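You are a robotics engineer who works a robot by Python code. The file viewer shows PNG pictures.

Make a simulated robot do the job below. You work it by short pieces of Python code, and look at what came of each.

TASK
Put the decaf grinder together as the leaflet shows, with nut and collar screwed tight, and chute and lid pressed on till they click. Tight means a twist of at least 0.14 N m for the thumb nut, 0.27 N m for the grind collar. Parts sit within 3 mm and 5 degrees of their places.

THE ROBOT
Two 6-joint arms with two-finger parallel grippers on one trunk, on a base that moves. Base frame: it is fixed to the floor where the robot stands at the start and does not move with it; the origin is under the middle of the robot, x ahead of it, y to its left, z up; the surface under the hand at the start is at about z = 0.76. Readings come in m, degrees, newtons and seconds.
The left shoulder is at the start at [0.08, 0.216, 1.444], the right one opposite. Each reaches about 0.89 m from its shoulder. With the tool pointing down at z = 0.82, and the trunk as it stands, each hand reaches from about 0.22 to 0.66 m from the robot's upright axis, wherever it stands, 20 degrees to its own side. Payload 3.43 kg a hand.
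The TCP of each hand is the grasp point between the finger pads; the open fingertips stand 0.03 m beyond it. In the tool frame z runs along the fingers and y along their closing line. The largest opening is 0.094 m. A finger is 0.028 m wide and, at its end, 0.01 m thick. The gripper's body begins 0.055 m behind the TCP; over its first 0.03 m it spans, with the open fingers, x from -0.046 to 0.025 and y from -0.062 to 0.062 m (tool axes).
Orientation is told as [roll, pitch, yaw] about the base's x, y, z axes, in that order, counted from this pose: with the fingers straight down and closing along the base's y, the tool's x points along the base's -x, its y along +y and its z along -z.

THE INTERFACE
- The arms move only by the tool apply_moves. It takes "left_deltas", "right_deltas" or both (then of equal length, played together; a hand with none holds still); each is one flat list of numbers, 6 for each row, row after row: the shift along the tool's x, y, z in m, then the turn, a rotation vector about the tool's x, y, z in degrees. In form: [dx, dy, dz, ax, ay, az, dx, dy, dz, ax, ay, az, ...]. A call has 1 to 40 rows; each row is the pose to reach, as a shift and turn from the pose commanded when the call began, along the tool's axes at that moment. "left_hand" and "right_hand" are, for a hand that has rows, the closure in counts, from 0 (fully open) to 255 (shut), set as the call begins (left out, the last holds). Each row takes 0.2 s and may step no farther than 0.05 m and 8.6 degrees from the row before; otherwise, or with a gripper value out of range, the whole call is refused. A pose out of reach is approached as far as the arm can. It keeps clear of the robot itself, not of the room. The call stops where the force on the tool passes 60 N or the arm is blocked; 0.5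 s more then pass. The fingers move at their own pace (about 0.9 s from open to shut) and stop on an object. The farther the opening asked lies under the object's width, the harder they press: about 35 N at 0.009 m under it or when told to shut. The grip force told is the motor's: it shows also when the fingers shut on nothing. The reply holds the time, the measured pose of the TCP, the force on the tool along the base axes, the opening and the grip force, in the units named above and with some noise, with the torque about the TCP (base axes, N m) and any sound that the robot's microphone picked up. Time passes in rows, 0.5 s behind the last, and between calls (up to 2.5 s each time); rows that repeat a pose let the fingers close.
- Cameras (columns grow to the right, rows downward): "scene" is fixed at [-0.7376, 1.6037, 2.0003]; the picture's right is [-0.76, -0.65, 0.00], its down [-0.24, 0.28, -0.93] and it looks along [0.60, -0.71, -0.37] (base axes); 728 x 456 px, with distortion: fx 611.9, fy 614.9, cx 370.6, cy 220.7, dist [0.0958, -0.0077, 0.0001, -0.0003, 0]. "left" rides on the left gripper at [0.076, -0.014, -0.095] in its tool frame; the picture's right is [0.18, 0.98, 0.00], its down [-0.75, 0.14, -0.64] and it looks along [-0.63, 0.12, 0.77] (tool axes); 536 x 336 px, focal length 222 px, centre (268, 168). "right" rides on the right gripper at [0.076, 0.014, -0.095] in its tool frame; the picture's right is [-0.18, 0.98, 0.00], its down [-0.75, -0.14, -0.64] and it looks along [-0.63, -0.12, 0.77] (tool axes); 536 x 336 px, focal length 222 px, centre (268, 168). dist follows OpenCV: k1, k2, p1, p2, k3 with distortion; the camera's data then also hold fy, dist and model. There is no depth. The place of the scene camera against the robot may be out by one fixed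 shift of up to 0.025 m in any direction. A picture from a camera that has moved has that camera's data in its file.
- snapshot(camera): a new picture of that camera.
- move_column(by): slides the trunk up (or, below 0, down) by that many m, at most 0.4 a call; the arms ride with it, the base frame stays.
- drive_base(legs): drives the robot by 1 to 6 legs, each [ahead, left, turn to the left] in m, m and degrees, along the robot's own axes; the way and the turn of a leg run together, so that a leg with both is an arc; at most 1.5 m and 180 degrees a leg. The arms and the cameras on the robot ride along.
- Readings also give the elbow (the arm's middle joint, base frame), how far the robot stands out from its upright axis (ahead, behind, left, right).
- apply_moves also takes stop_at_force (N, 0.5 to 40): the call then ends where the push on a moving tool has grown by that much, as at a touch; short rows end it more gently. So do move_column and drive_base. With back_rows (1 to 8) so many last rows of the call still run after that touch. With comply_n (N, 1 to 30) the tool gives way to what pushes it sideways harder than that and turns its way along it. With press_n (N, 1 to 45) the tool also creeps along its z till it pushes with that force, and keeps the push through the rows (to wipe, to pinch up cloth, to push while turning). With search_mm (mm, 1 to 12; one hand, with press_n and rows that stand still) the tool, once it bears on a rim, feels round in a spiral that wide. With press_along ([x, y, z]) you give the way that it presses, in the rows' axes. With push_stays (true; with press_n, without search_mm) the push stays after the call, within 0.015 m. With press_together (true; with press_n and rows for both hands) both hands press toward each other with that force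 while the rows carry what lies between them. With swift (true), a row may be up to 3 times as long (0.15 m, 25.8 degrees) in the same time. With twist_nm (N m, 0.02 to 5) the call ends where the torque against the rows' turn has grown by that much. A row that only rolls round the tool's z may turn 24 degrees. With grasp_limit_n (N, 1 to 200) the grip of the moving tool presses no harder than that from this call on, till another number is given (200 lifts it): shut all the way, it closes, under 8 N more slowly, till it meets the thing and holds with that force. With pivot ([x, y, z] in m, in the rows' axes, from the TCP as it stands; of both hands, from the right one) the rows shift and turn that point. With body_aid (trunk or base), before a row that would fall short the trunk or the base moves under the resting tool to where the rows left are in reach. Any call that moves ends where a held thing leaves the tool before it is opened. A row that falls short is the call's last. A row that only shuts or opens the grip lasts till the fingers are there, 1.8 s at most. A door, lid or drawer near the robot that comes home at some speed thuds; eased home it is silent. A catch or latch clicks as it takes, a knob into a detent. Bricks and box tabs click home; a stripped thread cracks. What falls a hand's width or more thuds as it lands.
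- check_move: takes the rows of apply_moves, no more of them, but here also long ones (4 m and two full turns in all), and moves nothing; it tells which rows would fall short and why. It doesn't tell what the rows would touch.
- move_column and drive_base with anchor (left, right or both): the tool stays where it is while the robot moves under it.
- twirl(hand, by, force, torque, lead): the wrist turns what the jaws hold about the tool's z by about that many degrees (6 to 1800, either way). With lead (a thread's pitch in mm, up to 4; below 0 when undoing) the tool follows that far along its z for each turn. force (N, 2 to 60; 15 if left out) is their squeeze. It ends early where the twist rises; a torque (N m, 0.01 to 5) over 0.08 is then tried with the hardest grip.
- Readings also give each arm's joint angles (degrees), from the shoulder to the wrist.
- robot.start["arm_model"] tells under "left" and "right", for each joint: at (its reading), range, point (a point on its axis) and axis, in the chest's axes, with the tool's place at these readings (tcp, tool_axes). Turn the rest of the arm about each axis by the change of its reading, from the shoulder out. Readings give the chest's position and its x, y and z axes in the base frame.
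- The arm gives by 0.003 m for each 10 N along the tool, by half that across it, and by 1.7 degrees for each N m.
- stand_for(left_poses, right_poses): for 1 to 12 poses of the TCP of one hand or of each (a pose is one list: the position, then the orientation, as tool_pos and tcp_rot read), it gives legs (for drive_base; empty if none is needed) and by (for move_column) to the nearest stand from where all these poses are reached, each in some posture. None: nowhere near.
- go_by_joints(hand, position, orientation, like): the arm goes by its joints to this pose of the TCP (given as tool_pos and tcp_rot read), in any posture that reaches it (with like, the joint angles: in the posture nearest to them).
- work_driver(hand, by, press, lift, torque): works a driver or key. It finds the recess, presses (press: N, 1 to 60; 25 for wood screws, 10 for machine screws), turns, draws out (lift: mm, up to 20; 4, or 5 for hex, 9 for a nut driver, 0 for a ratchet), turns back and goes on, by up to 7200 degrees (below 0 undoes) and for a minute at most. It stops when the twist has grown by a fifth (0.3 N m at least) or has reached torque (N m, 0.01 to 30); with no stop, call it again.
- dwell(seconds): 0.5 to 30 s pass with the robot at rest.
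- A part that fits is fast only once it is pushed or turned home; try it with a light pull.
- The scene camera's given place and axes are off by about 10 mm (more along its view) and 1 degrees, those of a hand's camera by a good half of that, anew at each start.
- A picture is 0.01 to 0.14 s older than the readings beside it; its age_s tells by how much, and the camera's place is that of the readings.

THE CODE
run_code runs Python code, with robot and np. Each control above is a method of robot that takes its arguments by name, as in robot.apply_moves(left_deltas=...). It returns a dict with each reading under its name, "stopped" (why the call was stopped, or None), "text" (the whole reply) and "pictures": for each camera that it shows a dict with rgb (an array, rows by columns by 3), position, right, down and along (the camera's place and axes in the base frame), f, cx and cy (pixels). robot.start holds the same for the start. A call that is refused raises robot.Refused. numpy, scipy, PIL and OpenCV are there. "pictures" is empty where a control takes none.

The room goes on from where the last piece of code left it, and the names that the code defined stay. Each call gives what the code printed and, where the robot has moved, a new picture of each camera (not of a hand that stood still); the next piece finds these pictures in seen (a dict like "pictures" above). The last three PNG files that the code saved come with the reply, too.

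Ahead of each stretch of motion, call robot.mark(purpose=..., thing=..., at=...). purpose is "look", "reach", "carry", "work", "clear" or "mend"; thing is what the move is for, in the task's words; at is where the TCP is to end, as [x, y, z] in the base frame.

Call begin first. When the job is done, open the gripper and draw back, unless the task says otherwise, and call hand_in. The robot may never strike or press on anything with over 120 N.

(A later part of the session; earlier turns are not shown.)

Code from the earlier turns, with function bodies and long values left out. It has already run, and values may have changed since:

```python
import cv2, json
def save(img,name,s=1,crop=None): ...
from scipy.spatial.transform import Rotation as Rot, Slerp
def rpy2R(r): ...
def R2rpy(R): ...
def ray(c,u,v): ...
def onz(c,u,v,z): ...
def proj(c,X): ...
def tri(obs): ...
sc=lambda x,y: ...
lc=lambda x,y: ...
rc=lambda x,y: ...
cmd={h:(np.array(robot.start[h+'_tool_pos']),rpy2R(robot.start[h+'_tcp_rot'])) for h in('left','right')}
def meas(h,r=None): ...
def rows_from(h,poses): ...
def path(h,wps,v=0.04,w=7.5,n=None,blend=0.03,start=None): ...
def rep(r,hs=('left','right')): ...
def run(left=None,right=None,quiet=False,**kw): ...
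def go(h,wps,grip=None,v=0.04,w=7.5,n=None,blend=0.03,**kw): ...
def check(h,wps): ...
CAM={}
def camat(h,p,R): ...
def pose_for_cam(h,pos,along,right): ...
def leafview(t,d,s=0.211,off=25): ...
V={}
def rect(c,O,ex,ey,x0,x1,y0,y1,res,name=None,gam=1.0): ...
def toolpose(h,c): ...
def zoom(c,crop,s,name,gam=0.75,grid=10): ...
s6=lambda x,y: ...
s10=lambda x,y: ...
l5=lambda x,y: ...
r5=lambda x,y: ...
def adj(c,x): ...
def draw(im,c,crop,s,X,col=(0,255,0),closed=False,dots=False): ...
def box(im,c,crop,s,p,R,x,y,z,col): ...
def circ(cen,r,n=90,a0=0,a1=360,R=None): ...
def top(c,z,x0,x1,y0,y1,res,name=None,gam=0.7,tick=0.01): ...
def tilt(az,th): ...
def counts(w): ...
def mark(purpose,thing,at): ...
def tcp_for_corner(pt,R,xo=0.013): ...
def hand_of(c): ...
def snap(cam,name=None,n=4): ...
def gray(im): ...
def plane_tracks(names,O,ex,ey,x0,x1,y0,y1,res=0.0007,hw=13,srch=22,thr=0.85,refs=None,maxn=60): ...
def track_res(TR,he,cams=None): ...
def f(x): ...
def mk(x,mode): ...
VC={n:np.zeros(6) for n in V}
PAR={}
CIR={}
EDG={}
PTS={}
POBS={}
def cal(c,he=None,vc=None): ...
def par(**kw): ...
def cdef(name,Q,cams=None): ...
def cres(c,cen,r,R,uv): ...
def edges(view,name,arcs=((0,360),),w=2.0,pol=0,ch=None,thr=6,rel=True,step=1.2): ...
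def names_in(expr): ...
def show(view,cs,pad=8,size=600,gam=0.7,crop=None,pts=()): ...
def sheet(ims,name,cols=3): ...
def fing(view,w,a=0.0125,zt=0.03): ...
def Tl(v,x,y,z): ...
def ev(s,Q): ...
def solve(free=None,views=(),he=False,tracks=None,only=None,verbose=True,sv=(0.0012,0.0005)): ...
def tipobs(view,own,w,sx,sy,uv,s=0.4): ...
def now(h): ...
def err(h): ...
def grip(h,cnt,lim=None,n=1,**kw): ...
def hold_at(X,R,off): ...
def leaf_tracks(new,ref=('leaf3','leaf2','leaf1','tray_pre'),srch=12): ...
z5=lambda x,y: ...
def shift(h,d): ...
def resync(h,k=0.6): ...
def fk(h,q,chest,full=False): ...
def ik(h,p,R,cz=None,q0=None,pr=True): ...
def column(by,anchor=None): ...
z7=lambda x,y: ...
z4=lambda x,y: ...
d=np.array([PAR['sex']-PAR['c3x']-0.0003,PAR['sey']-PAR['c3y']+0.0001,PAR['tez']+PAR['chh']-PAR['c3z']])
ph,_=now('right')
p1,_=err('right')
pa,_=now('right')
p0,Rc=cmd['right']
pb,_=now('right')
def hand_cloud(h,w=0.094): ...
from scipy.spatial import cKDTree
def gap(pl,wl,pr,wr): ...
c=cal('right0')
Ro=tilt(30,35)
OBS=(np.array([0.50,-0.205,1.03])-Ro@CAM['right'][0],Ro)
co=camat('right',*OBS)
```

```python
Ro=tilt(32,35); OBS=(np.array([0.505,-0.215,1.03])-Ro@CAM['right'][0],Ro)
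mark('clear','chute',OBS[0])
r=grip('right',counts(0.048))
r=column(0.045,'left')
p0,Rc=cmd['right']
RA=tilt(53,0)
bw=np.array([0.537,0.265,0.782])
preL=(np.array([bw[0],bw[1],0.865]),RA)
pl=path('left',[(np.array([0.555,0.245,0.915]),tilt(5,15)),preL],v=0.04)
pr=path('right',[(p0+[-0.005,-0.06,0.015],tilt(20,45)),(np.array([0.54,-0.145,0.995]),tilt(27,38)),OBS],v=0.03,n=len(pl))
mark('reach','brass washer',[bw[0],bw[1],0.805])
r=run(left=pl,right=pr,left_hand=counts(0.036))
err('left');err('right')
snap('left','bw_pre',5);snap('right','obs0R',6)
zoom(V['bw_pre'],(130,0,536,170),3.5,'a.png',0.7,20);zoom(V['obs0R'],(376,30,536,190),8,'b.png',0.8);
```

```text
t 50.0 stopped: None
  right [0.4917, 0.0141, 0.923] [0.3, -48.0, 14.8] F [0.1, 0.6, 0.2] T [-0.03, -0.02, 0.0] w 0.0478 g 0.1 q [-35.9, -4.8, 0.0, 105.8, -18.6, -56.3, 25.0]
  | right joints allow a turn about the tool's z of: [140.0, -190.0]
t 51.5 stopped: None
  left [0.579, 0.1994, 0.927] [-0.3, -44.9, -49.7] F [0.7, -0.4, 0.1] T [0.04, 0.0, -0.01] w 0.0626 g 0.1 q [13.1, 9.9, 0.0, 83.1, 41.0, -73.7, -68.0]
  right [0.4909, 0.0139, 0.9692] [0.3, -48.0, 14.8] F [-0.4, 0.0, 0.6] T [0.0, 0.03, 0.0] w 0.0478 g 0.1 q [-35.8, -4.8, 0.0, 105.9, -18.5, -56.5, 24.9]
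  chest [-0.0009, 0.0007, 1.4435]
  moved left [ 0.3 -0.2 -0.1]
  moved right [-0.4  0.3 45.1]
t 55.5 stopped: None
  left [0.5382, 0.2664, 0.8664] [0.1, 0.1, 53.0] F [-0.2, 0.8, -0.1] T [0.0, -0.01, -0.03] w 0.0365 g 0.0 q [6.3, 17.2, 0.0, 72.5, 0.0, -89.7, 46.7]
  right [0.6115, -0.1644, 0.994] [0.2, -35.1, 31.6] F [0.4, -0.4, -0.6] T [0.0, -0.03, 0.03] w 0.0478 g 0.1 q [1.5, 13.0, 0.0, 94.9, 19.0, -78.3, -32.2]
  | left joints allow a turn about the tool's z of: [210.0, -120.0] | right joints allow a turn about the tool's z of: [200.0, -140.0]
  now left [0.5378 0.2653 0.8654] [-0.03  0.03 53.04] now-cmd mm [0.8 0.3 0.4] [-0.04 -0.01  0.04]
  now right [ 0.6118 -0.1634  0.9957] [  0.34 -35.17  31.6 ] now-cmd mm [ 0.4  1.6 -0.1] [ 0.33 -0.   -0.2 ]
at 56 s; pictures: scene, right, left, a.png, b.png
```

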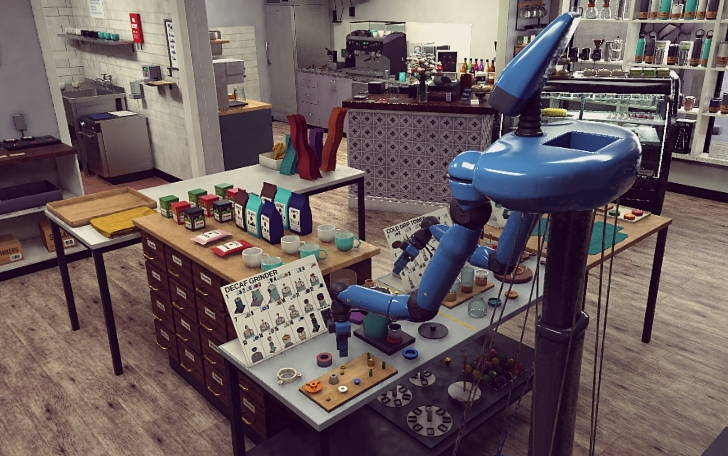

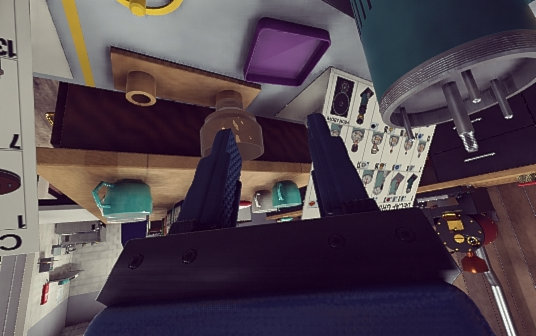

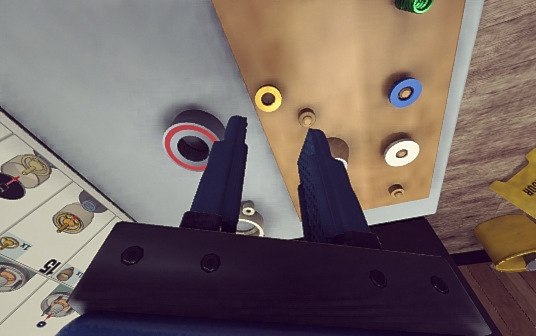

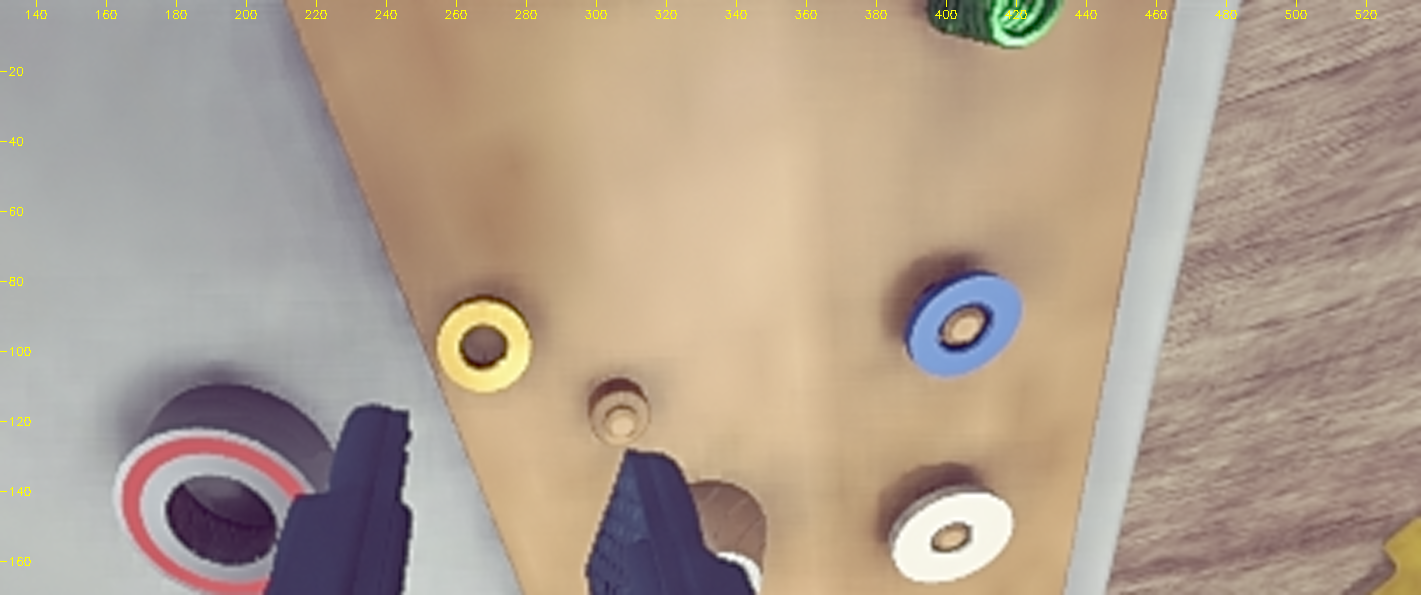

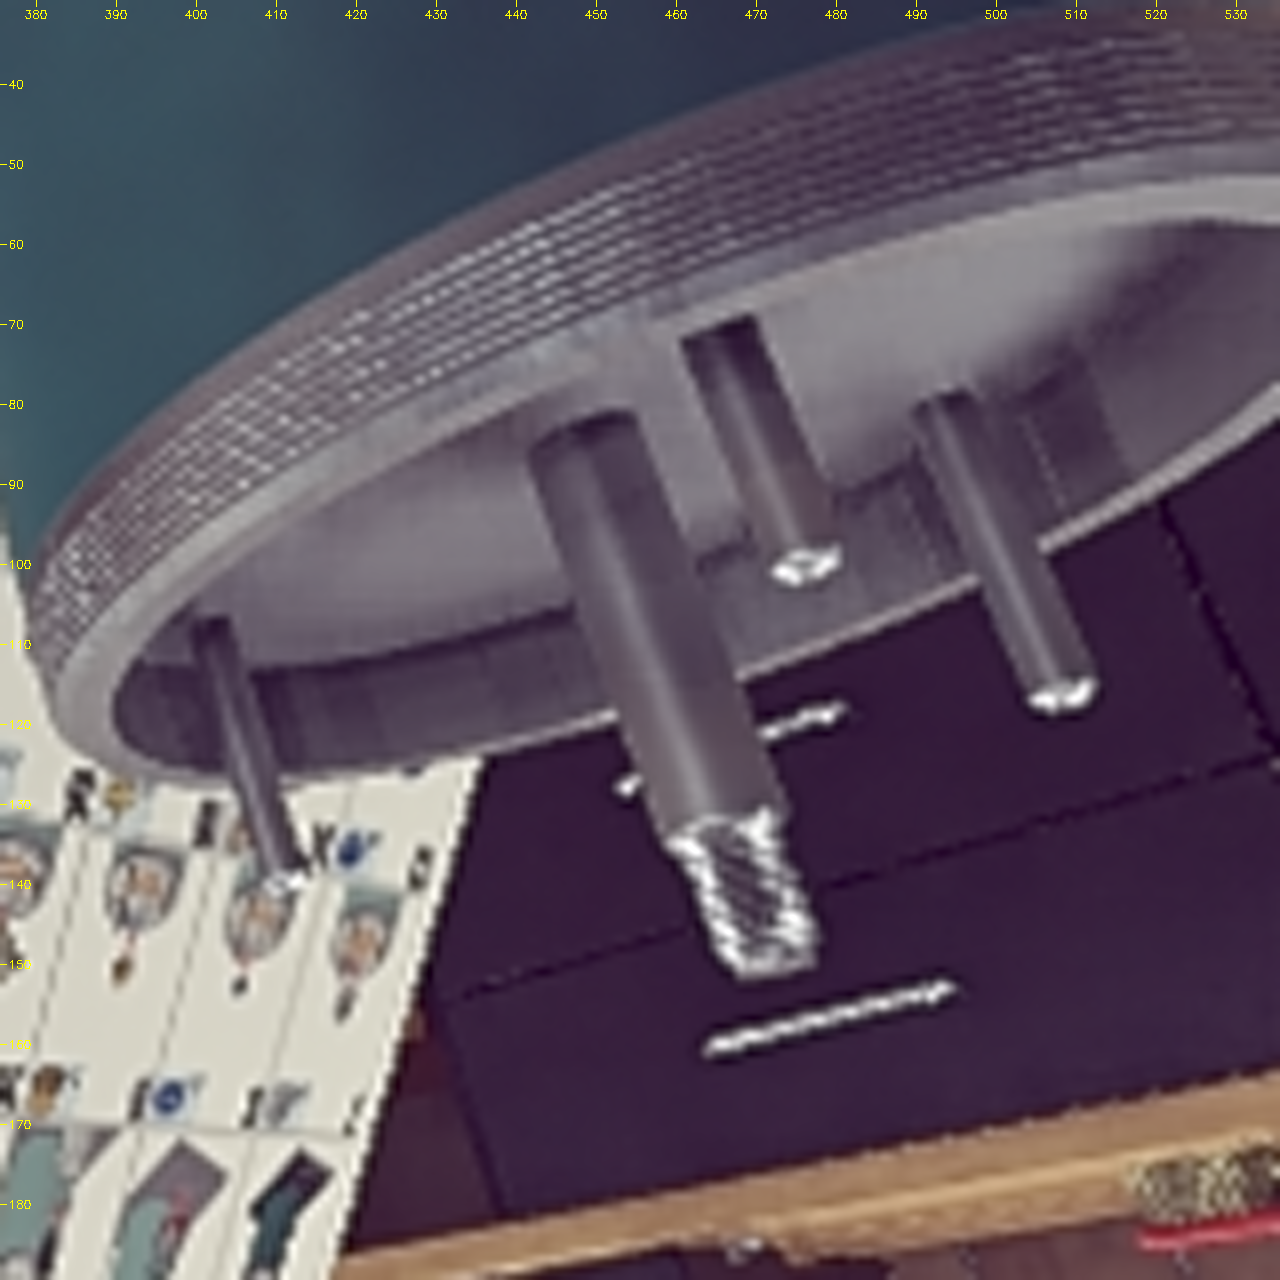

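```python
B=cal('bw_pre');L0c=cal('left0');O=cal('obs0R');R0c=cal('right0')
b35=lambda x,y:(130+x/3.5-.5,y/3.5-.5); o8=lambda x,y:(376+x/8-.5,30+y/8-.5)
res_={}
for n,a,b in(('brass',(484,346),(594,437)),('peg',(622,423),(690,382)),('blue',(964,326),(699,48)),('white',(952,537),(968,146))):
    res_[n]=tri([(B,*b35(*a)),(L0c,*l5(*b))]);print(n,res_[n])
for n,a,b in(('shaft top',(778,966),(522,1036)),('shaft foot',(582,440),(452,792)),('pinA',(286,884),(461,1068)),('pinC',(806,566),(278,832)),('pinA foot',(211,622),None)):
    if b: res_[n]=tri([(O,*o8(*a)),(R0c,*r5(*b))]);print(n,res_[n])
print('pinB',onz(O,*o8(1062,695),res_['pinC'][0][2]),onz(O,*o8(944,402),res_['shaft foot'][0][2]))
sheet([zoom(V['bw_pre'],(248,78,318,130),10,None),zoom(V['bw_pre'],(378,68,428,172),7,None),zoom(V['cup_preR'],(490,0,536,36),10,None)],'a.png')
```

```text
brass (array([0.5409, 0.2616, 0.7734]), [0.0003, 0.0003])
peg (array([0.5176, 0.2927, 0.7794]), [0.0003, 0.0003])
blue (array([0.4398, 0.3032, 0.7811]), [0.0006, 0.0006])
white (array([0.4481, 0.3647, 0.7817]), [0.0003, 0.0003])
shaft top (array([0.5903, 0.005 , 0.9871]), [0.0006, 0.0006])
shaft foot (array([0.5903, 0.0051, 0.9262]), [0.0005, 0.0005])
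pinA (array([ 0.6304, -0.0011,  0.9615]), [0.0007, 0.0007])
pinC (array([ 0.5654, -0.0274,  0.9611]), [0.001, 0.001])
pinB [0.5762 0.0452 0.9611] [0.575  0.0433 0.9262]
at 56 s; pictures: a.png
```

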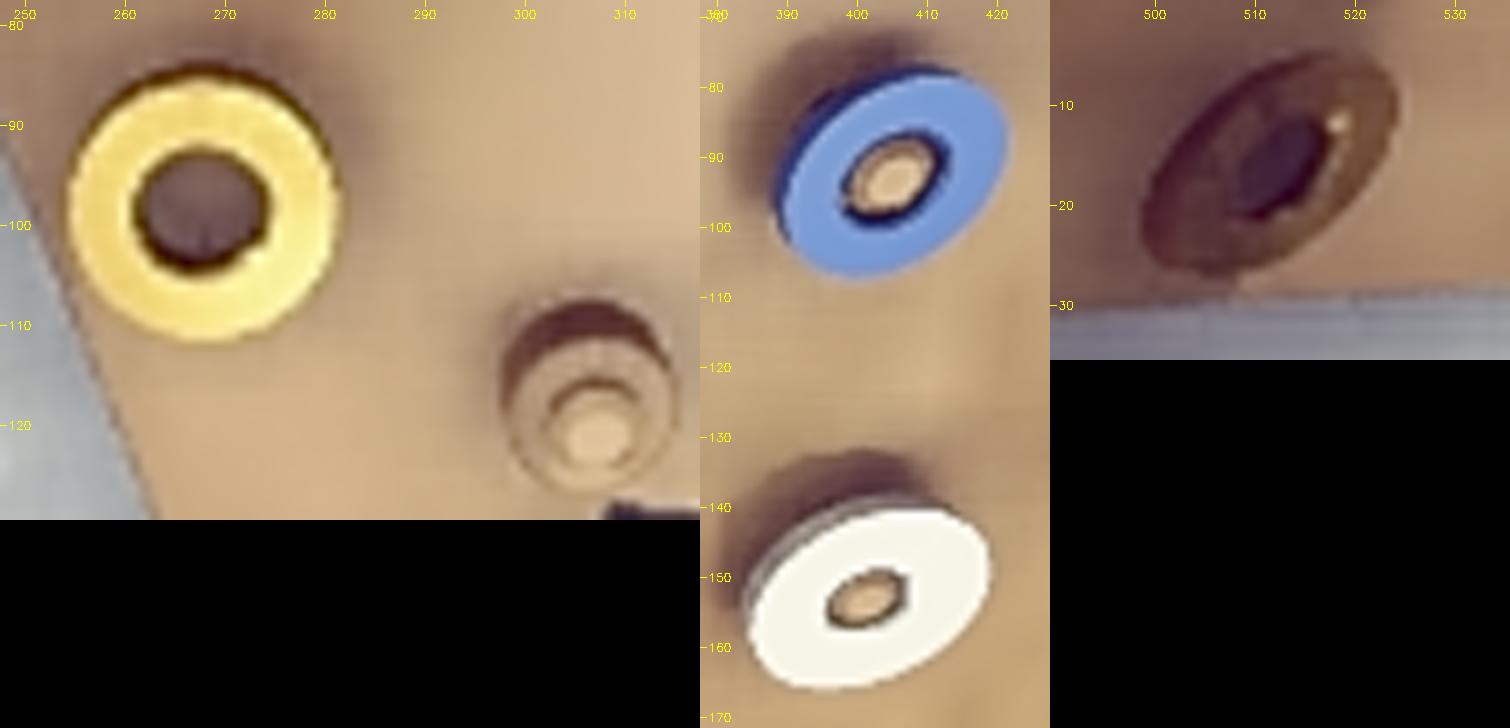

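```python
_cdef0=cdef;_cres0=cres
def cdef(name,Q,cams=None):
    if name.startswith('cy_'):
        v=ev(CIR[name][0],Q); return np.array(v[:3],float),v[3],np.array(v[4:],float)   # x,y,z0,r,z1[,slope x,slope y]
    return _cdef0(name,Q,cams)
def cres(c,cen,r,R,uv):
    if R.ndim==2: return _cres0(c,cen,r,R,uv)
    ax=np.array([R[1],R[2],1.]) if len(R)>1 else np.array([0,0,1.]); ax/=np.linalg.norm(ax)
    A=np.array([c['right'],c['down'],c['along']]); D=np.c_[(uv-[c['cx'],c['cy']])/c['f'],np.ones(len(uv))]@A
    w=cen-c['position']; m=np.cross(ax,w); Nn=np.cross(D,ax); nn=np.linalg.norm(Nn,axis=1)
    return (abs(D@m)/nn-r)*nn*c['f']/np.linalg.norm((A@m)[:2])
def sil(c,cen,r,R,n=20,t0=0,t1=1):
    w=c['position'][:2]-cen[:2];d=np.linalg.norm(w);a=np.arctan2(w[1],w[0]);b=np.arccos(r/d);dz=np.linspace(t0,t1,n)*(R[0]-cen[2]);sl=R[1:3] if len(R)>1 else (0,0)
    return [np.c_[cen[0]+r*np.cos(a+s*b)+sl[0]*dz,cen[1]+r*np.sin(a+s*b)+sl[1]*dz,cen[2]+dz] for s in(-1,1)]
def find_edges(img,uv,nn,w,pol,ch,thr):
    t=np.c_[-nn[:,1],nn[:,0]];s=np.arange(-w-.5,w+.51,0.125);G=0;out=[]
    for dt in(-.6,0,.6):
        XY=uv[:,None]+nn[:,None]*s[None,:,None]+t[:,None]*dt
        I=cv2.remap(img,XY[...,0].astype(np.float32),XY[...,1].astype(np.float32),cv2.INTER_CUBIC,borderMode=cv2.BORDER_REPLICATE); G=G+(I[:,8:]-I[:,:-8])/3
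    ss=s[4:-4];g=np.linalg.norm(G,axis=2) if (pol==0 and ch is None) else (G@np.array(ch if ch is not None else [.58,.58,.58]));g=abs(g) if pol==0 else g*pol
    for i in range(len(uv)):
        k=g[i].argmax()
        if k==0 or k==len(ss)-1 or g[i,k]<thr or not(1<uv[i,0]<534 and 1<uv[i,1]<334): continue
        lo,hi=max(0,k-5),min(len(ss),k+6); ww=np.clip(g[i,lo:hi]-0.6*g[i,k],0,None); out.append(uv[i]+nn[i]*(ww@ss[lo:hi]/ww.sum()))
    return out
def cyedges(view,name,t0=0.1,t1=0.9,w=1.5,pol=0,ch=None,thr=8,n=14,sides=(0,1)):
    c=cal(view);cen,r,R=cdef(name,PAR);S_=[proj(c,X) for X in sil(c,cen,r,R,n,t0,t1)];out=[]
    for k in sides:
        uv=S_[k];t=uv[-1]-uv[0];t/=np.linalg.norm(t);nn=np.array([t[1],-t[0]]);nn*=np.sign(nn@(uv[0]-S_[1-k][0]))
        out+=find_edges(V[view]['rgb'].astype(np.float32),uv,np.tile(nn,(n,1)),w,pol,ch,thr)
    EDG[(view,name)]=np.array(out).reshape(-1,2);return len(out)
def show(view,cs,pad=8,size=600,gam=0.7,crop=None,pts=()):
    c=cal(view); D=[cdef(n,PAR) for n in cs]; XX=[circ(a,b,60,R=R) if R.ndim==2 else np.vstack(sil(c,a,b,R,16)) for a,b,R in D]; PP=[np.array(ev(PTS[k],PAR)) for k in pts]
    if crop is None:
        uv=proj(c,np.vstack(XX+PP)); H,W=c['rgb'].shape[:2]; lo=np.maximum(uv.min(0)-pad,0).astype(int); hi=np.minimum(uv.max(0)+pad,[W,H]).astype(int); crop=(lo[0],lo[1],hi[0],hi[1])
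    s=max(1,int(size/max(crop[2]-crop[0],crop[3]-crop[1]))); im=zoom(c,crop,s,None,gam,10 if s>3 else 20)
    for n,X in zip(cs,XX):
        for q in (proj(c,X)-np.array(crop[:2])+.5)*s: cv2.circle(im,(int(q[0]),int(q[1])),1,(0,255,0),-1)
        for q in (EDG.get((view,n),np.zeros((0,2)))-np.array(crop[:2])+.5)*s: cv2.circle(im,(int(q[0]),int(q[1])),1,(255,0,255),-1)
    for X in PP:
        q=(proj(c,X)[0]-np.array(crop[:2])+.5)*s; cv2.drawMarker(im,(int(q[0]),int(q[1])),(0,255,0),0,8)
    cv2.putText(im,view,(30,im.shape[0]-6),0,0.45,(0,255,255),1)
    return im
par(Gx=0.5903,Gy=0.005,Gf=0.9262,Gt=0.987,Gs=0.973,Gr=0.0048,Gtr=0.004,Grz=0.94,Gro=0.0555,Gri=0.051,Gpr=0.0408,Gpa=(np.radians(-8.3),0.1),Gpz=0.9612,Gpd=0.0024)
pin=lambda k:'Gx+Gpr*np.cos(Gpa+%f),Gy+Gpr*np.sin(Gpa+%f)'%(k*2*np.pi/3,k*2*np.pi/3)
CIR.update(cy_sh=('Gx,Gy,Gf,Gr,Gs',),cy_th=('Gx,Gy,Gs,Gtr,Gt',),sh_f=('Gx,Gy,Gf,Gr',),sh_t=('Gx,Gy,Gt,Gtr',),rim_o=('Gx,Gy,Grz,Gro',),rim_i=('Gx,Gy,Grz,Gri',),flo=('Gx,Gy,Gf,Gri',))
for k,n in enumerate('ABC'):
    CIR['cy_p'+n]=(pin(k)+',Gf,Gpd,Gpz',);CIR['pf'+n]=(pin(k)+',Gf,Gpd',);PTS['pt'+n]=pin(k)+',Gpz'
PTS['st']='Gx,Gy,Gt';PTS['ss']='Gx,Gy,Gs'
POBS.update({('obs0R','st'):(np.array(o8(778,966)),.7),('right0','st'):(np.array(r5(522,1036)),.7),('obs0R','ptA'):(np.array(o8(286,884)),.6),('obs0R','ptB'):(np.array(o8(1062,695)),.6),('obs0R','ptC'):(np.array(o8(806,566)),.6),('right0','ptA'):(np.array(r5(461,1068)),.6),('right0','ptC'):(np.array(r5(278,832)),.6),('obs0R','ss'):(np.array(o8(727,826)),1.)})
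EDG[('obs0R','rim_i')]=np.array([o8(*q) for q in[(113,715),(150,650),(250,560),(400,462),(520,400),(1100,232),(1200,217),(1275,226),(150,760),(250,772),(450,745),(1100,522),(1250,425)]])
EDG[('obs0R','rim_o')]=np.array([o8(*q) for q in[(1250,172),(1100,186),(900,238),(720,303),(500,383),(55,710),(100,765),(500,752),(800,665),(1100,535),(1250,442)]])
EDG[('obs0R','flo')]=np.array([o8(*q) for q in[(160,666),(300,667),(450,641),(560,610),(720,550),(870,482)]])
EDG[('right0','rim_i')]=np.array([r5(*q) for q in[(197,830),(215,900),(290,980),(400,1017),(600,985)]])
EDG[('right0','rim_o')]=np.array([r5(*q) for q in[(163,810),(185,900),(270,990),(400,1035),(620,992),(550,570),(400,590),(280,660)]])
solve('G',views=['obs0R'])
par(zB=(0.7695,0.002),brx=0.5409,bry=0.2616,brz=0.773,bro=0.0098,bri=0.005,blx=0.4398,bly=0.3032,blz=0.781,blo=0.011,bli=0.0046,whx=0.4481,why=0.3647,whz=0.7817,who=0.015,whi=0.005,blt=0.004,wht=0.004)
for k in('br','bl','wh'):
    CIR[k+'_o']=('%sx,%sy,%sz,%so'%(k,k,k,k),);CIR[k+'_i']=('%sx,%sy,%sz,%si'%(k,k,k,k),)
CIR['br_b']=('brx,bry,zB,bro',);CIR['bl_b']=('blx,bly,blz-blt,blo',);CIR['wh_b']=('whx,why,whz-wht,who',)
GG=['cy_sh','cy_th','sh_f','rim_o','rim_i','flo','cy_pA','cy_pB','cy_pC']
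sheet([show('obs0R',GG,size=800,pts=['st','ss','ptA','ptB','ptC']),show('right0',GG,size=700)]+[show(v,[k+'_o',k+'_i',k+'_b'],size=260) for v in('bw_pre','left0') for k in('br','bl','wh')],'a.png',2) if False else None
sheet([show('obs0R',GG,size=800,pts=['st','ss','ptA','ptB','ptC']),show('right0',GG,size=700)],'a.png')
sheet([show(v,[k+'_o',k+'_i',k+'_b'],size=360) for v in('bw_pre','left0') for k in('br','bl','wh')],'b.png')
```

```text
Gx=590.6(0.5)  Gy=6.1(0.2)  Gf=925.1(0.6)  Gt=986.2(0.6)  Gs=970.9(0.9)  Gr=4.8(20.0)  Gtr=4.0(20.0)  Grz=940.8(0.5)  Gro=54.8(0.2)  Gri=49.8(0.2)  Gpr=41.0(0.4)  Gpa=-135.4(7.9)  Gpz=960.3(0.5)  Gpd=2.4(20.0)
rms px: obs0R/rim_i:0.75 obs0R/rim_o:0.70 right0/rim_i:0.74 right0/rim_o:1.10 right0/st:0.85 obs0R/ptC:1.06 right0/ptA:1.05 right0/ptC:1.02
 vc obs0R [-1.76 -0.44  0.51 -0.39  0.17 -0.74]
at 56 s; pictures: a.png, b.png
```

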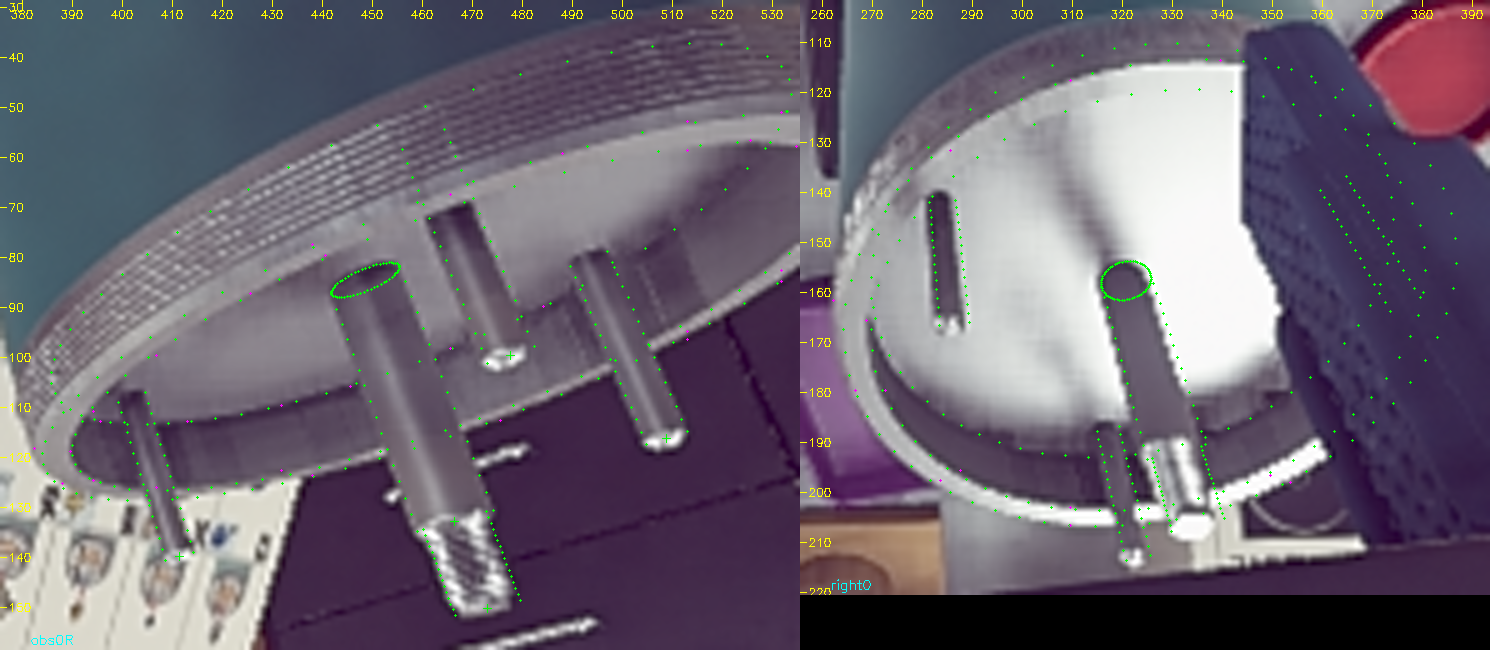

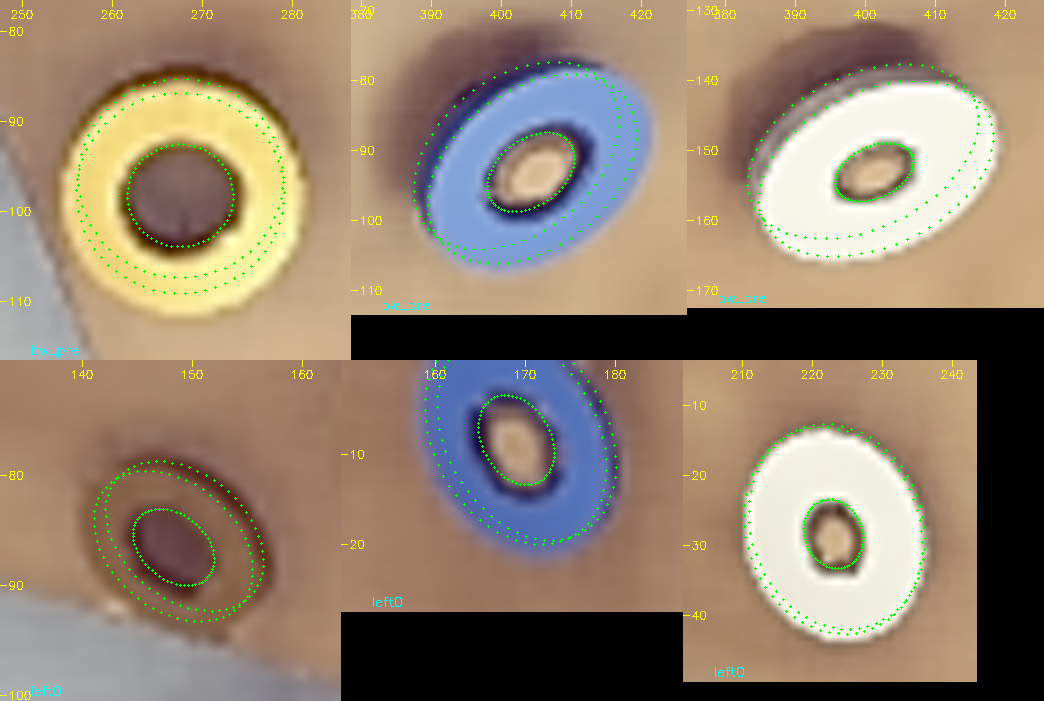

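```python
PAR.update(bro=0.0112,bri=0.0057,blo=0.0118,bli=0.0055,whi=0.0053)
for w in(2,1.2):
    edges('bw_pre','br_o',[(0,360)],w,-1,[.7,.7,0]);edges('bw_pre','br_i',[(0,360)],w,1,[.7,.7,0]);edges('bw_pre','br_b',[(-50,50)],1.2,1)
    edges('right0','br_o',[(100,260)],w,0,thr=3);edges('right0','br_i',[(-80,80)],w,1,thr=3);edges('left0','br_i',[(-80,80)],w,1,thr=3);edges('left0','br_o',[(100,260)],w,1,thr=2)
    for v in('bw_pre','left0'):
        edges(v,'bl_o',[(80,280)],w,-1,[-.7,0,.7]);edges(v,'bl_i',[(0,360)],1.2,1,[0,.3,.9]);edges(v,'wh_o',[(0,360)],w,-1);edges(v,'wh_i',[(0,360)],1.2,1)
    edges('bw_pre','bl_b',[(-50,50)],1.2,1,[1,0,0]);edges('bw_pre','wh_b',[(-50,50)],1.2,-1)
    solve('br bl wh zB',views=['bw_pre'],verbose=False)
    cyedges('obs0R','cy_sh',0.05,0.95,w,0,thr=4,n=24);cyedges('obs0R','cy_pA',0.1,0.9,w,0,thr=4);cyedges('obs0R','cy_pB',0.05,0.9,w,0,thr=4);cyedges('obs0R','cy_pC',0.5,0.9,w,0,thr=4);cyedges('obs0R','cy_th',0.2,0.85,w,-1)
    cyedges('right0','cy_sh',0.05,0.6,w,1);cyedges('right0','cy_pC',0.25,0.85,w,1);edges('right0','sh_f',[(-60,60)],w,1);edges('obs0R','sh_f',[(-60,60)],w,1,thr=3)
    edges('right0','rim_o',[(-70,15),(170,290)],w,-1);edges('right0','rim_i',[(165,255)],w,1);edges('obs0R','rim_i',[(40,180),(-130,-40)],w,1,thr=4);edges('obs0R','rim_o',[(-40,40),(-175,-100)],w,-1,thr=4);edges('obs0R','flo',[(115,170)],w,-1,thr=3)
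    solve('G',views=['obs0R'],verbose=False)
names=['leaf3','leaf2','leaf1','tray_pre','left0','right0','tray_preR','tray_at','tray_hov','tray_hovR','tray_dn','tray_dnR','cup_pre','cup_preR','cup_hov','cup_hovR','wait1','wait2','ch_hov','ch_hovR','bw_pre','obs0R']
TR=leaf_tracks(names[4:]);print({n:sum(any(o[0]==n for o in t) for t in TR) for n in names})
import time;t0=time.time()
solve(views=names+['ch_midR','ch_preR'],he=True,tracks=TR[::2]);print(time.time()-t0)
for n in names: print(n,np.round(VC[n]*1e3,1),end='; ')
sheet([show('obs0R',GG,size=800,pts=['st','ss','ptA','ptB','ptC']),show('right0',GG,size=700)],'a.png')
sheet([show(v,[k+'_o',k+'_i',k+'_b'],size=360) for v in('bw_pre','left0') for k in('br','bl','wh')],'b.png')
```

```text
{'leaf3': 100, 'leaf2': 133, 'leaf1': 95, 'tray_pre': 83, 'left0': 35, 'right0': 58, 'tray_preR': 58, 'tray_at': 25, 'tray_hov': 80, 'tray_hovR': 59, 'tray_dn': 71, 'tray_dnR': 60, 'cup_pre': 107, 'cup_preR': 60, 'cup_hov': 106, 'cup_hovR': 59, 'wait1': 92, 'wait2': 88, 'ch_hov': 90, 'ch_hovR': 90, 'bw_pre': 17, 'obs0R': 62}
Gf=924.9(0.4)  Gpa=-133.7(1.1)  Gpd=2.5(0.0)  Gpr=40.8(0.1)  Gpz=960.4(0.5)  Gr=4.9(0.0)  Gri=49.6(0.1)  Gro=54.5(0.1)  Grz=940.8(0.4)  Gs=971.1(0.9)  Gt=986.5(0.6)  Gtr=3.5(0.1)  Gx=590.8(0.3)  Gy=5.2(0.2)  bli=5.7(0.1)  blo=11.6(0.1)  blt=4.7(0.3)  blx=440.2(0.4)  bly=303.1(0.3)  blz=782.7(0.4)  bri=5.8(0.1)  bro=11.1(0.1)  brx=540.6(0.3)  bry=261.8(0.2)  brz=776.0(0.4)  c2l=32.2(0.1)  c2r=10.0(0.1)  c2x=859.0(0.5)  c2y=-262.3(0.2)  c2z=1001.1(0.3)  c3a=-6.4(3.4)  c3b=-5.8(4.4)  c3x=496.3(0.4)  c3y=14.8(0.2)  c3z=947.0(0.4)  chb=770.7(0.8)  chh=18.0(0.1)  chi=14.9(0.1)  chr_=18.0(0.1)  chs=20.6(0.3)  chx=859.1(1.0)  chy=-263.0(0.5)  chz=825.0(0.6)  cph=52.0(0.2)  cpr=23.4(0.2)  cpx=735.4(0.4)  cpy=222.6(0.3)  cqx=690.8(0.4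)  cqy=309.5(0.3)  fa=13.6(0.1)  fo=0.5(0.2)  fz=29.3(0.4)  gx=502.4(0.4)  gy=16.4(0.3)  gz=783.2(0.4)  hx=497.4(0.4)  hy=20.3(0.2)  hz=798.8(0.4)  kr=24.6(0.1)  kx=499.4(0.5)  ky=18.2(0.2)  kz=805.3(0.5)  seh=3.5(0.2)  ser=31.0(0.1)  sew=2.3(0.2)  sex=501.5(0.3)  sey=17.2(0.2)  sez=780.3(0.3)  teh=13.9(0.1)  tei=13.8(0.1)  teo=19.0(0.1)  tez=891.5(0.3)  trh=12.5(0.1)  trr=29.2(0.1)  trx=656.9(0.3)  try_=130.4(0.2)  tsi=26.5(0.1)  tsx=502.2(0.4)  tsy=16.9(0.2)  whi=5.3(0.1)  who=15.2(0.1)  wht=3.6(0.2)  whx=448.6(0.4)  why=364.6(0.3)  whz=782.6(0.5)  zB=771.5(0.5)  zT=760.0(0.3)
rms px: cup_hov/te_o:0.71 cup_hov/te_b:0.61 ch_hov/c3_t:0.78 ch_hovR/te_b:0.56 leaf3/tipleaf311:0.63 right0/tipright0-11:0.78 tray_preR/tiptray_pre11:0.51 right0/ptC:0.53
HE {'left': array([ 0.0069, -0.0082,  0.0027,  0.0011, -0.0027,  0.0048]), 'right': array([ 0.0042, -0.0077,  0.0083,  0.0052, -0.0004, -0.0019])} sd [0.0006 0.0007 0.0007 0.0002 0.0002 0.0003 0.0007 0.0008 0.0008 0.0003 0.0002 0.0004]
2.785738468170166
leaf3 [ 0.1  0.5 -1.7 -0.4  0.4  0.1]; leaf2 [-0.2 -1.4 -0.9 -0.3 -0.5 -0.3]; leaf1 [ 0.   1.1 -0.1  0.3  0.4 -0.5]; tray_pre [ 0.3 -1.2  0.4 -1.4 -0.2  0.8]; left0 [ 1.4 -0.1 -0.9 -0.1 -0.2  0.3]; right0 [-0.5  1.   0.2  0.3 -0.   0.7]; tray_preR [ 0.4 -0.  -0.2 -0.1  0.1  0.3]; tray_at [-1.5 -0.1  0.1  1.3  0.6  0.4]; tray_hov [-0.2  1.8  1.8  0.1 -0.9  1. ]; tray_hovR [ 0.3  0.2 -0.9 -0.1  0.1  0. ]; tray_dn [ 0.8 -0.   0.6  0.2  0.7  0.9]; tray_dnR [ 0.1 -0.3  0.6  0.2 -0.3 -0. ]; cup_pre [ 0.2  1.6  1.5 -0.2  0.6 -0.4]; cup_preR [ 0.3  0.1  0.1  0.5  0.  -0.3]; cup_hov [ 0.2 -1.1  0.9 -0.  -0.1  0.2]; cup_hovR [ 0.3  0.1 -0.5  0.3 -0.1 -0.3]; wait1 [-1.   0.9 -0.9  0.  -0.4 -0.5]; wait2 [-0.7 -0.2 -0.8 -0.4 -0.4 -0. ]; ch_hov [ 0.5 -0.7 -0.1  0.7  0.5 -0.4]; ch_hovR [-0.5 -1.1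 -0.7  0.1 -0.2 -0.6]; bw_pre [ 0.5 -0.9  0.1 -0.1  0.7 -0.5]; obs0R [-0.4 -0.4  0.1 -0.7 -0.5 -0.9];
at 56 s; pictures: a.png, b.png
```

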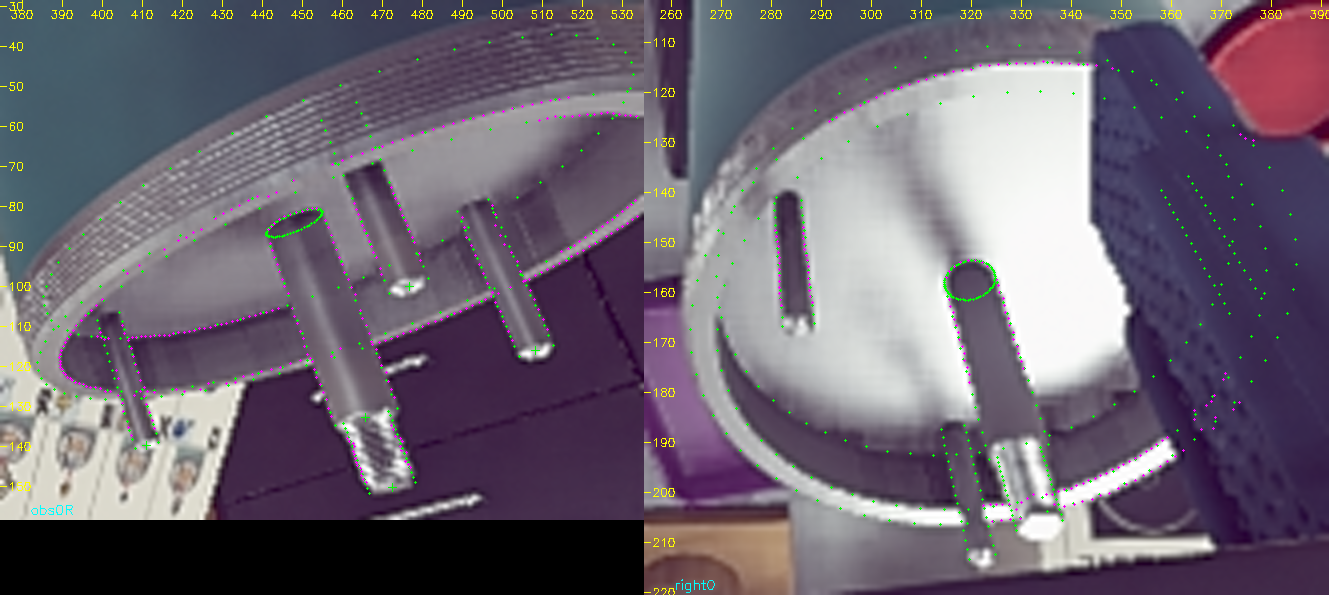

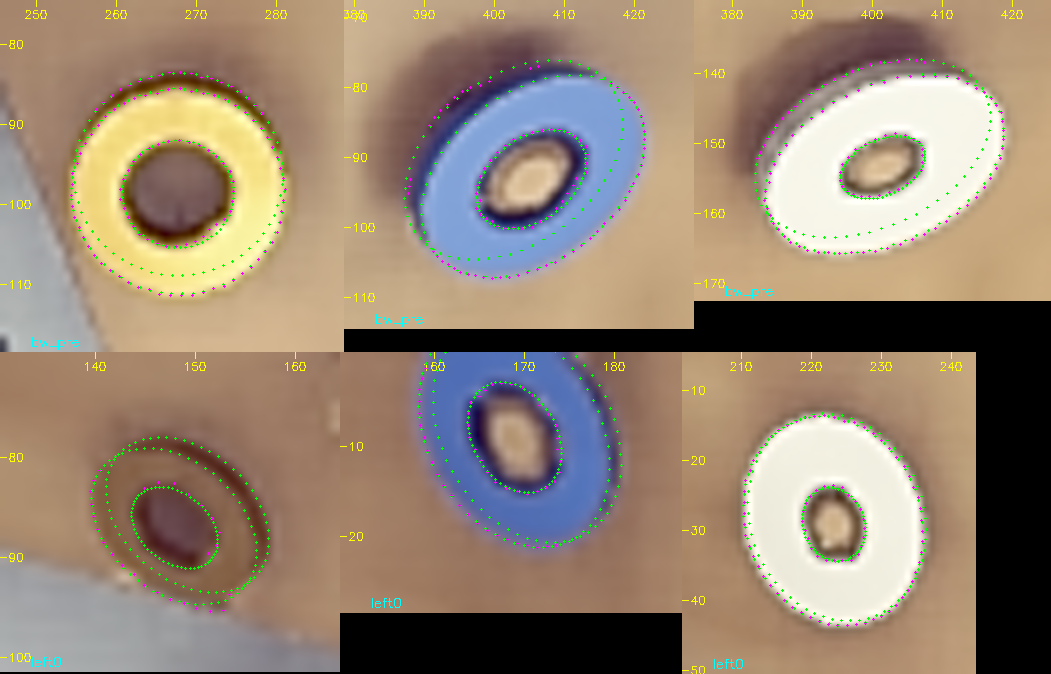

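```python
def sync_to(h,view):
    """take the pose fitted from this picture as the commanded one"""
    p,R=cal(view)['tp']; cmd[h]=(p,Rot.from_rotvec(0.5*Rot.from_matrix(R@cmd[h][1].T).as_rotvec()).as_matrix()@cmd[h][1])
FZ=0.0293
sync_to('left','bw_pre')
g=np.array([PAR['brx'],PAR['bry'],0.7724+FZ])
r=go('left',[(g+[0,0,0.012],RA)],v=0.03,grip=counts(0.031),quiet=True)
r=go('left',[(g,RA)],v=0.005,stop_at_force=3)
err('left')
snap('left','bw_at',4)
for w in(4,1.5):
    edges('bw_at','br_o',[(-60,60),(120,240)],w,0);edges('bw_at','br_i',[(0,360)],w,1,[.7,.7,0])
    solve('zzz',views=['bw_at'],verbose=w<2,sv=(0.0012,0.001))
p,R=cal('bw_at')['tp'];print('washer top in tool',R.T@(np.array([PAR['brx'],PAR['bry'],PAR['brz']])-p)*1e3)
sheet([show('bw_at',['br_o','br_i','br_b'],size=700,pad=25)],'a.png')
```

```text
t 58.5 stopped: None
  left [0.5392, 0.2615, 0.802] [0.2, 0.2, 53.0] F [-3.0, -1.1, 8.9] T [-0.14, -0.19, -0.03] w 0.0314 g 0.0 q [5.7, 20.7, 0.0, 55.6, 0.0, -76.4, 47.3]
  | left joints allow a turn about the tool's z of: [220.0, -120.0]
  now left [0.5391 0.2608 0.8018] [ 0.02  0.16 53.11] now-cmd mm [-1.5 -1.1  0.1] [-0.12  0.11  0.11]

rms px: bw_at/br_o:0.51 bw_at/br_i:0.51
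 vc bw_at [ 0.08 -0.17 -0.    0.93 -0.02  1.4 ]
washer top in tool [-1.2176  0.2361 27.1837]
at 59 s; pictures: scene, left, a.png
```

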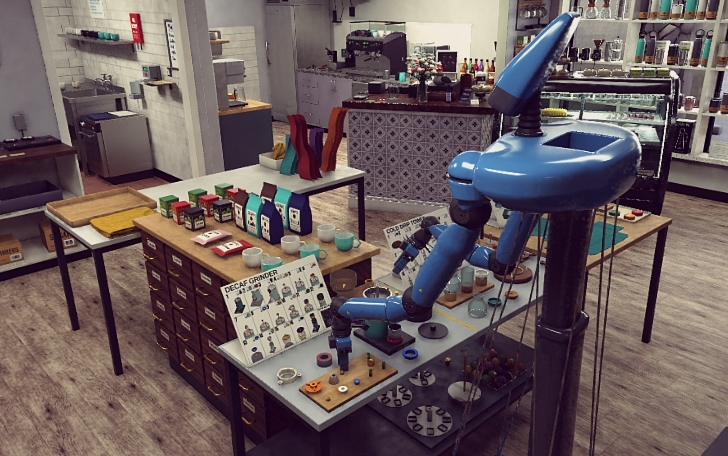

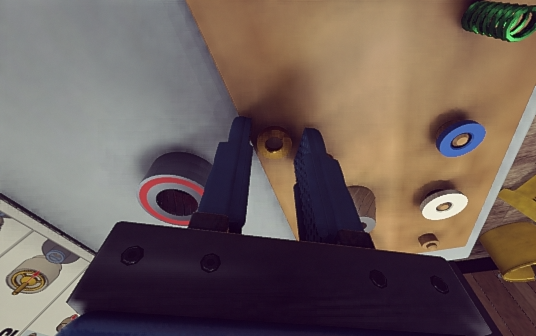

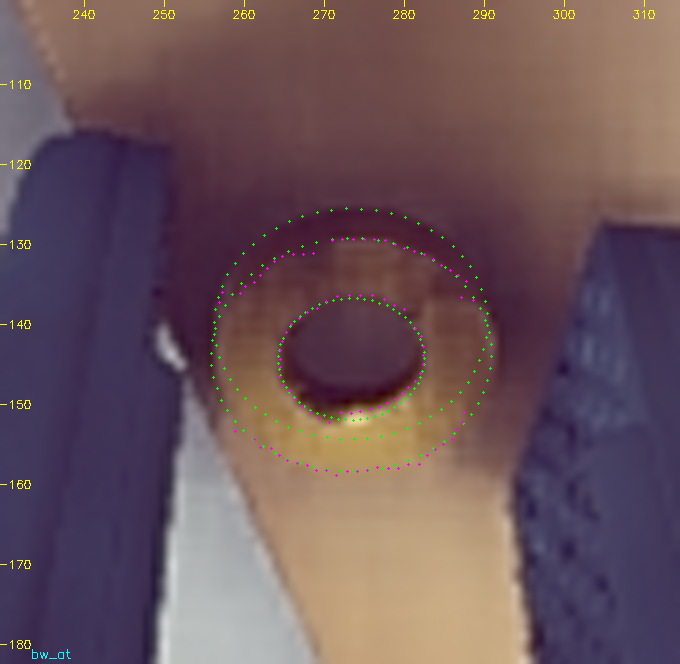

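```python
p0,Rc=cmd['left']
r=run(left=[(p0+[0,0,0.0023],Rc)]*5,left_hand=255,grasp_limit_n=15)
err('left')
snap('left','bw_held',4)
sheet([zoom(V['bw_held'],(235,105,315,185),9,None,0.6)],'a.png')
```

```text
t 59.6 stopped: None
  left [0.5385, 0.2612, 0.8039] [0.2, 0.1, 53.1] F [0.0, -0.6, 0.6] T [-0.01, 0.01, 0.01] w 0.0199 g 13.5 q [5.7, 20.6, 0.0, 56.1, 0.0, -76.9, 47.3]
  | left joints allow a turn about the tool's z of: [220.0, -120.0]
  now left [0.5397 0.2606 0.8038] [ 0.13  0.12 53.01] now-cmd mm [-0.9 -1.2 -0.2] [-0.01  0.17  0.01]
at 60 s; pictures: scene, left, a.png
```

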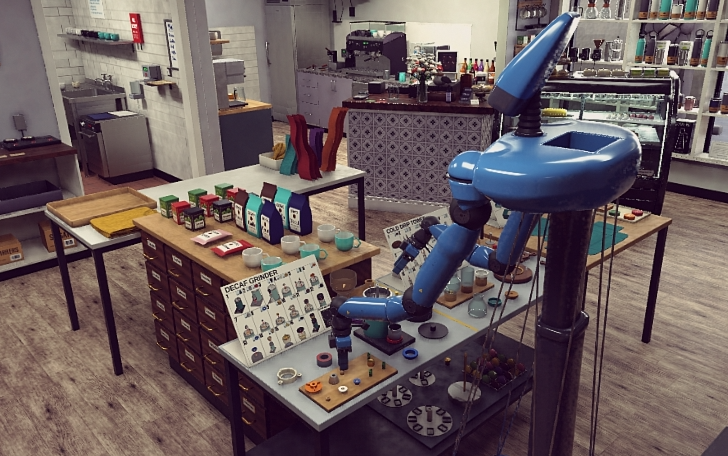

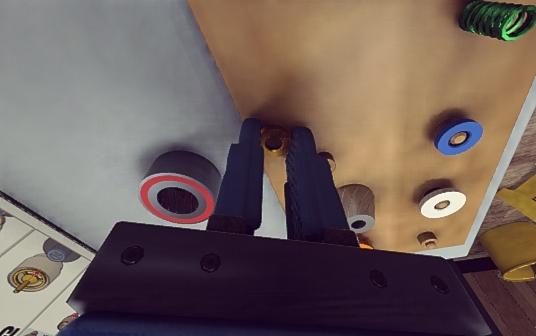

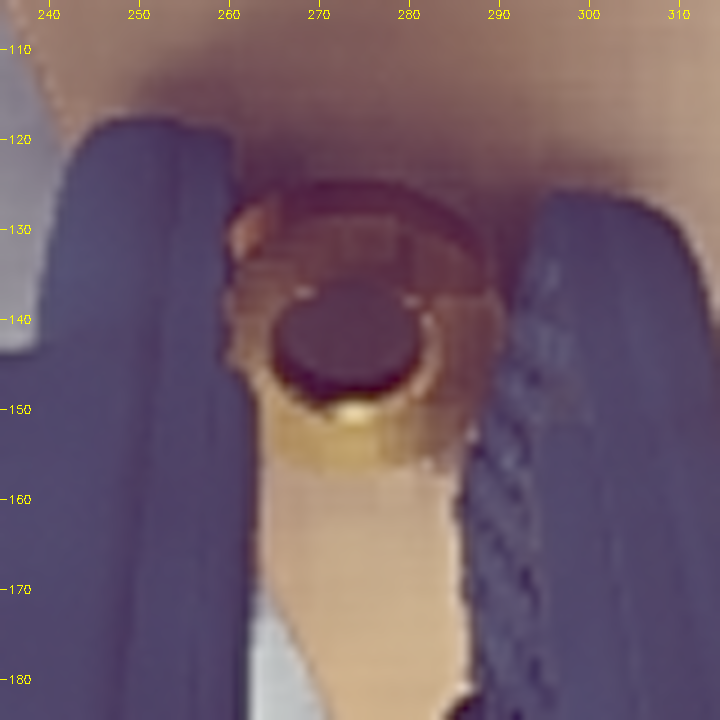

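```python
shaft=np.array([PAR['Gx'],PAR['Gy'],PAR['Gt']])
mark('carry','brass washer',[shaft[0],shaft[1],0.957])
resync('left',0.5)
p0,Rc=cmd['left']
r=go('left',[(p0+[0,-0.002,0.03],Rc)],v=0.015)
snap('left','bw_up',4)
sheet([zoom(V['bw_held'],(235,105,315,185),8,None,0.6),zoom(V['bw_up'],(235,105,315,185),8,None,0.6)],'a.png')
```

```text
t 60.7 stopped: None
  left [0.5385, 0.2588, 0.8344] [0.2, 0.1, 53.1] F [0.2, -0.1, -1.1] T [-0.01, -0.01, 0.01] w 0.0198 g 12.9 q [5.5, 18.5, 0.0, 65.1, 0.0, -83.7, 47.5]
  | left joints allow a turn about the tool's z of: [220.0, -120.0]
at 61 s; pictures: scene, left, a.png
```

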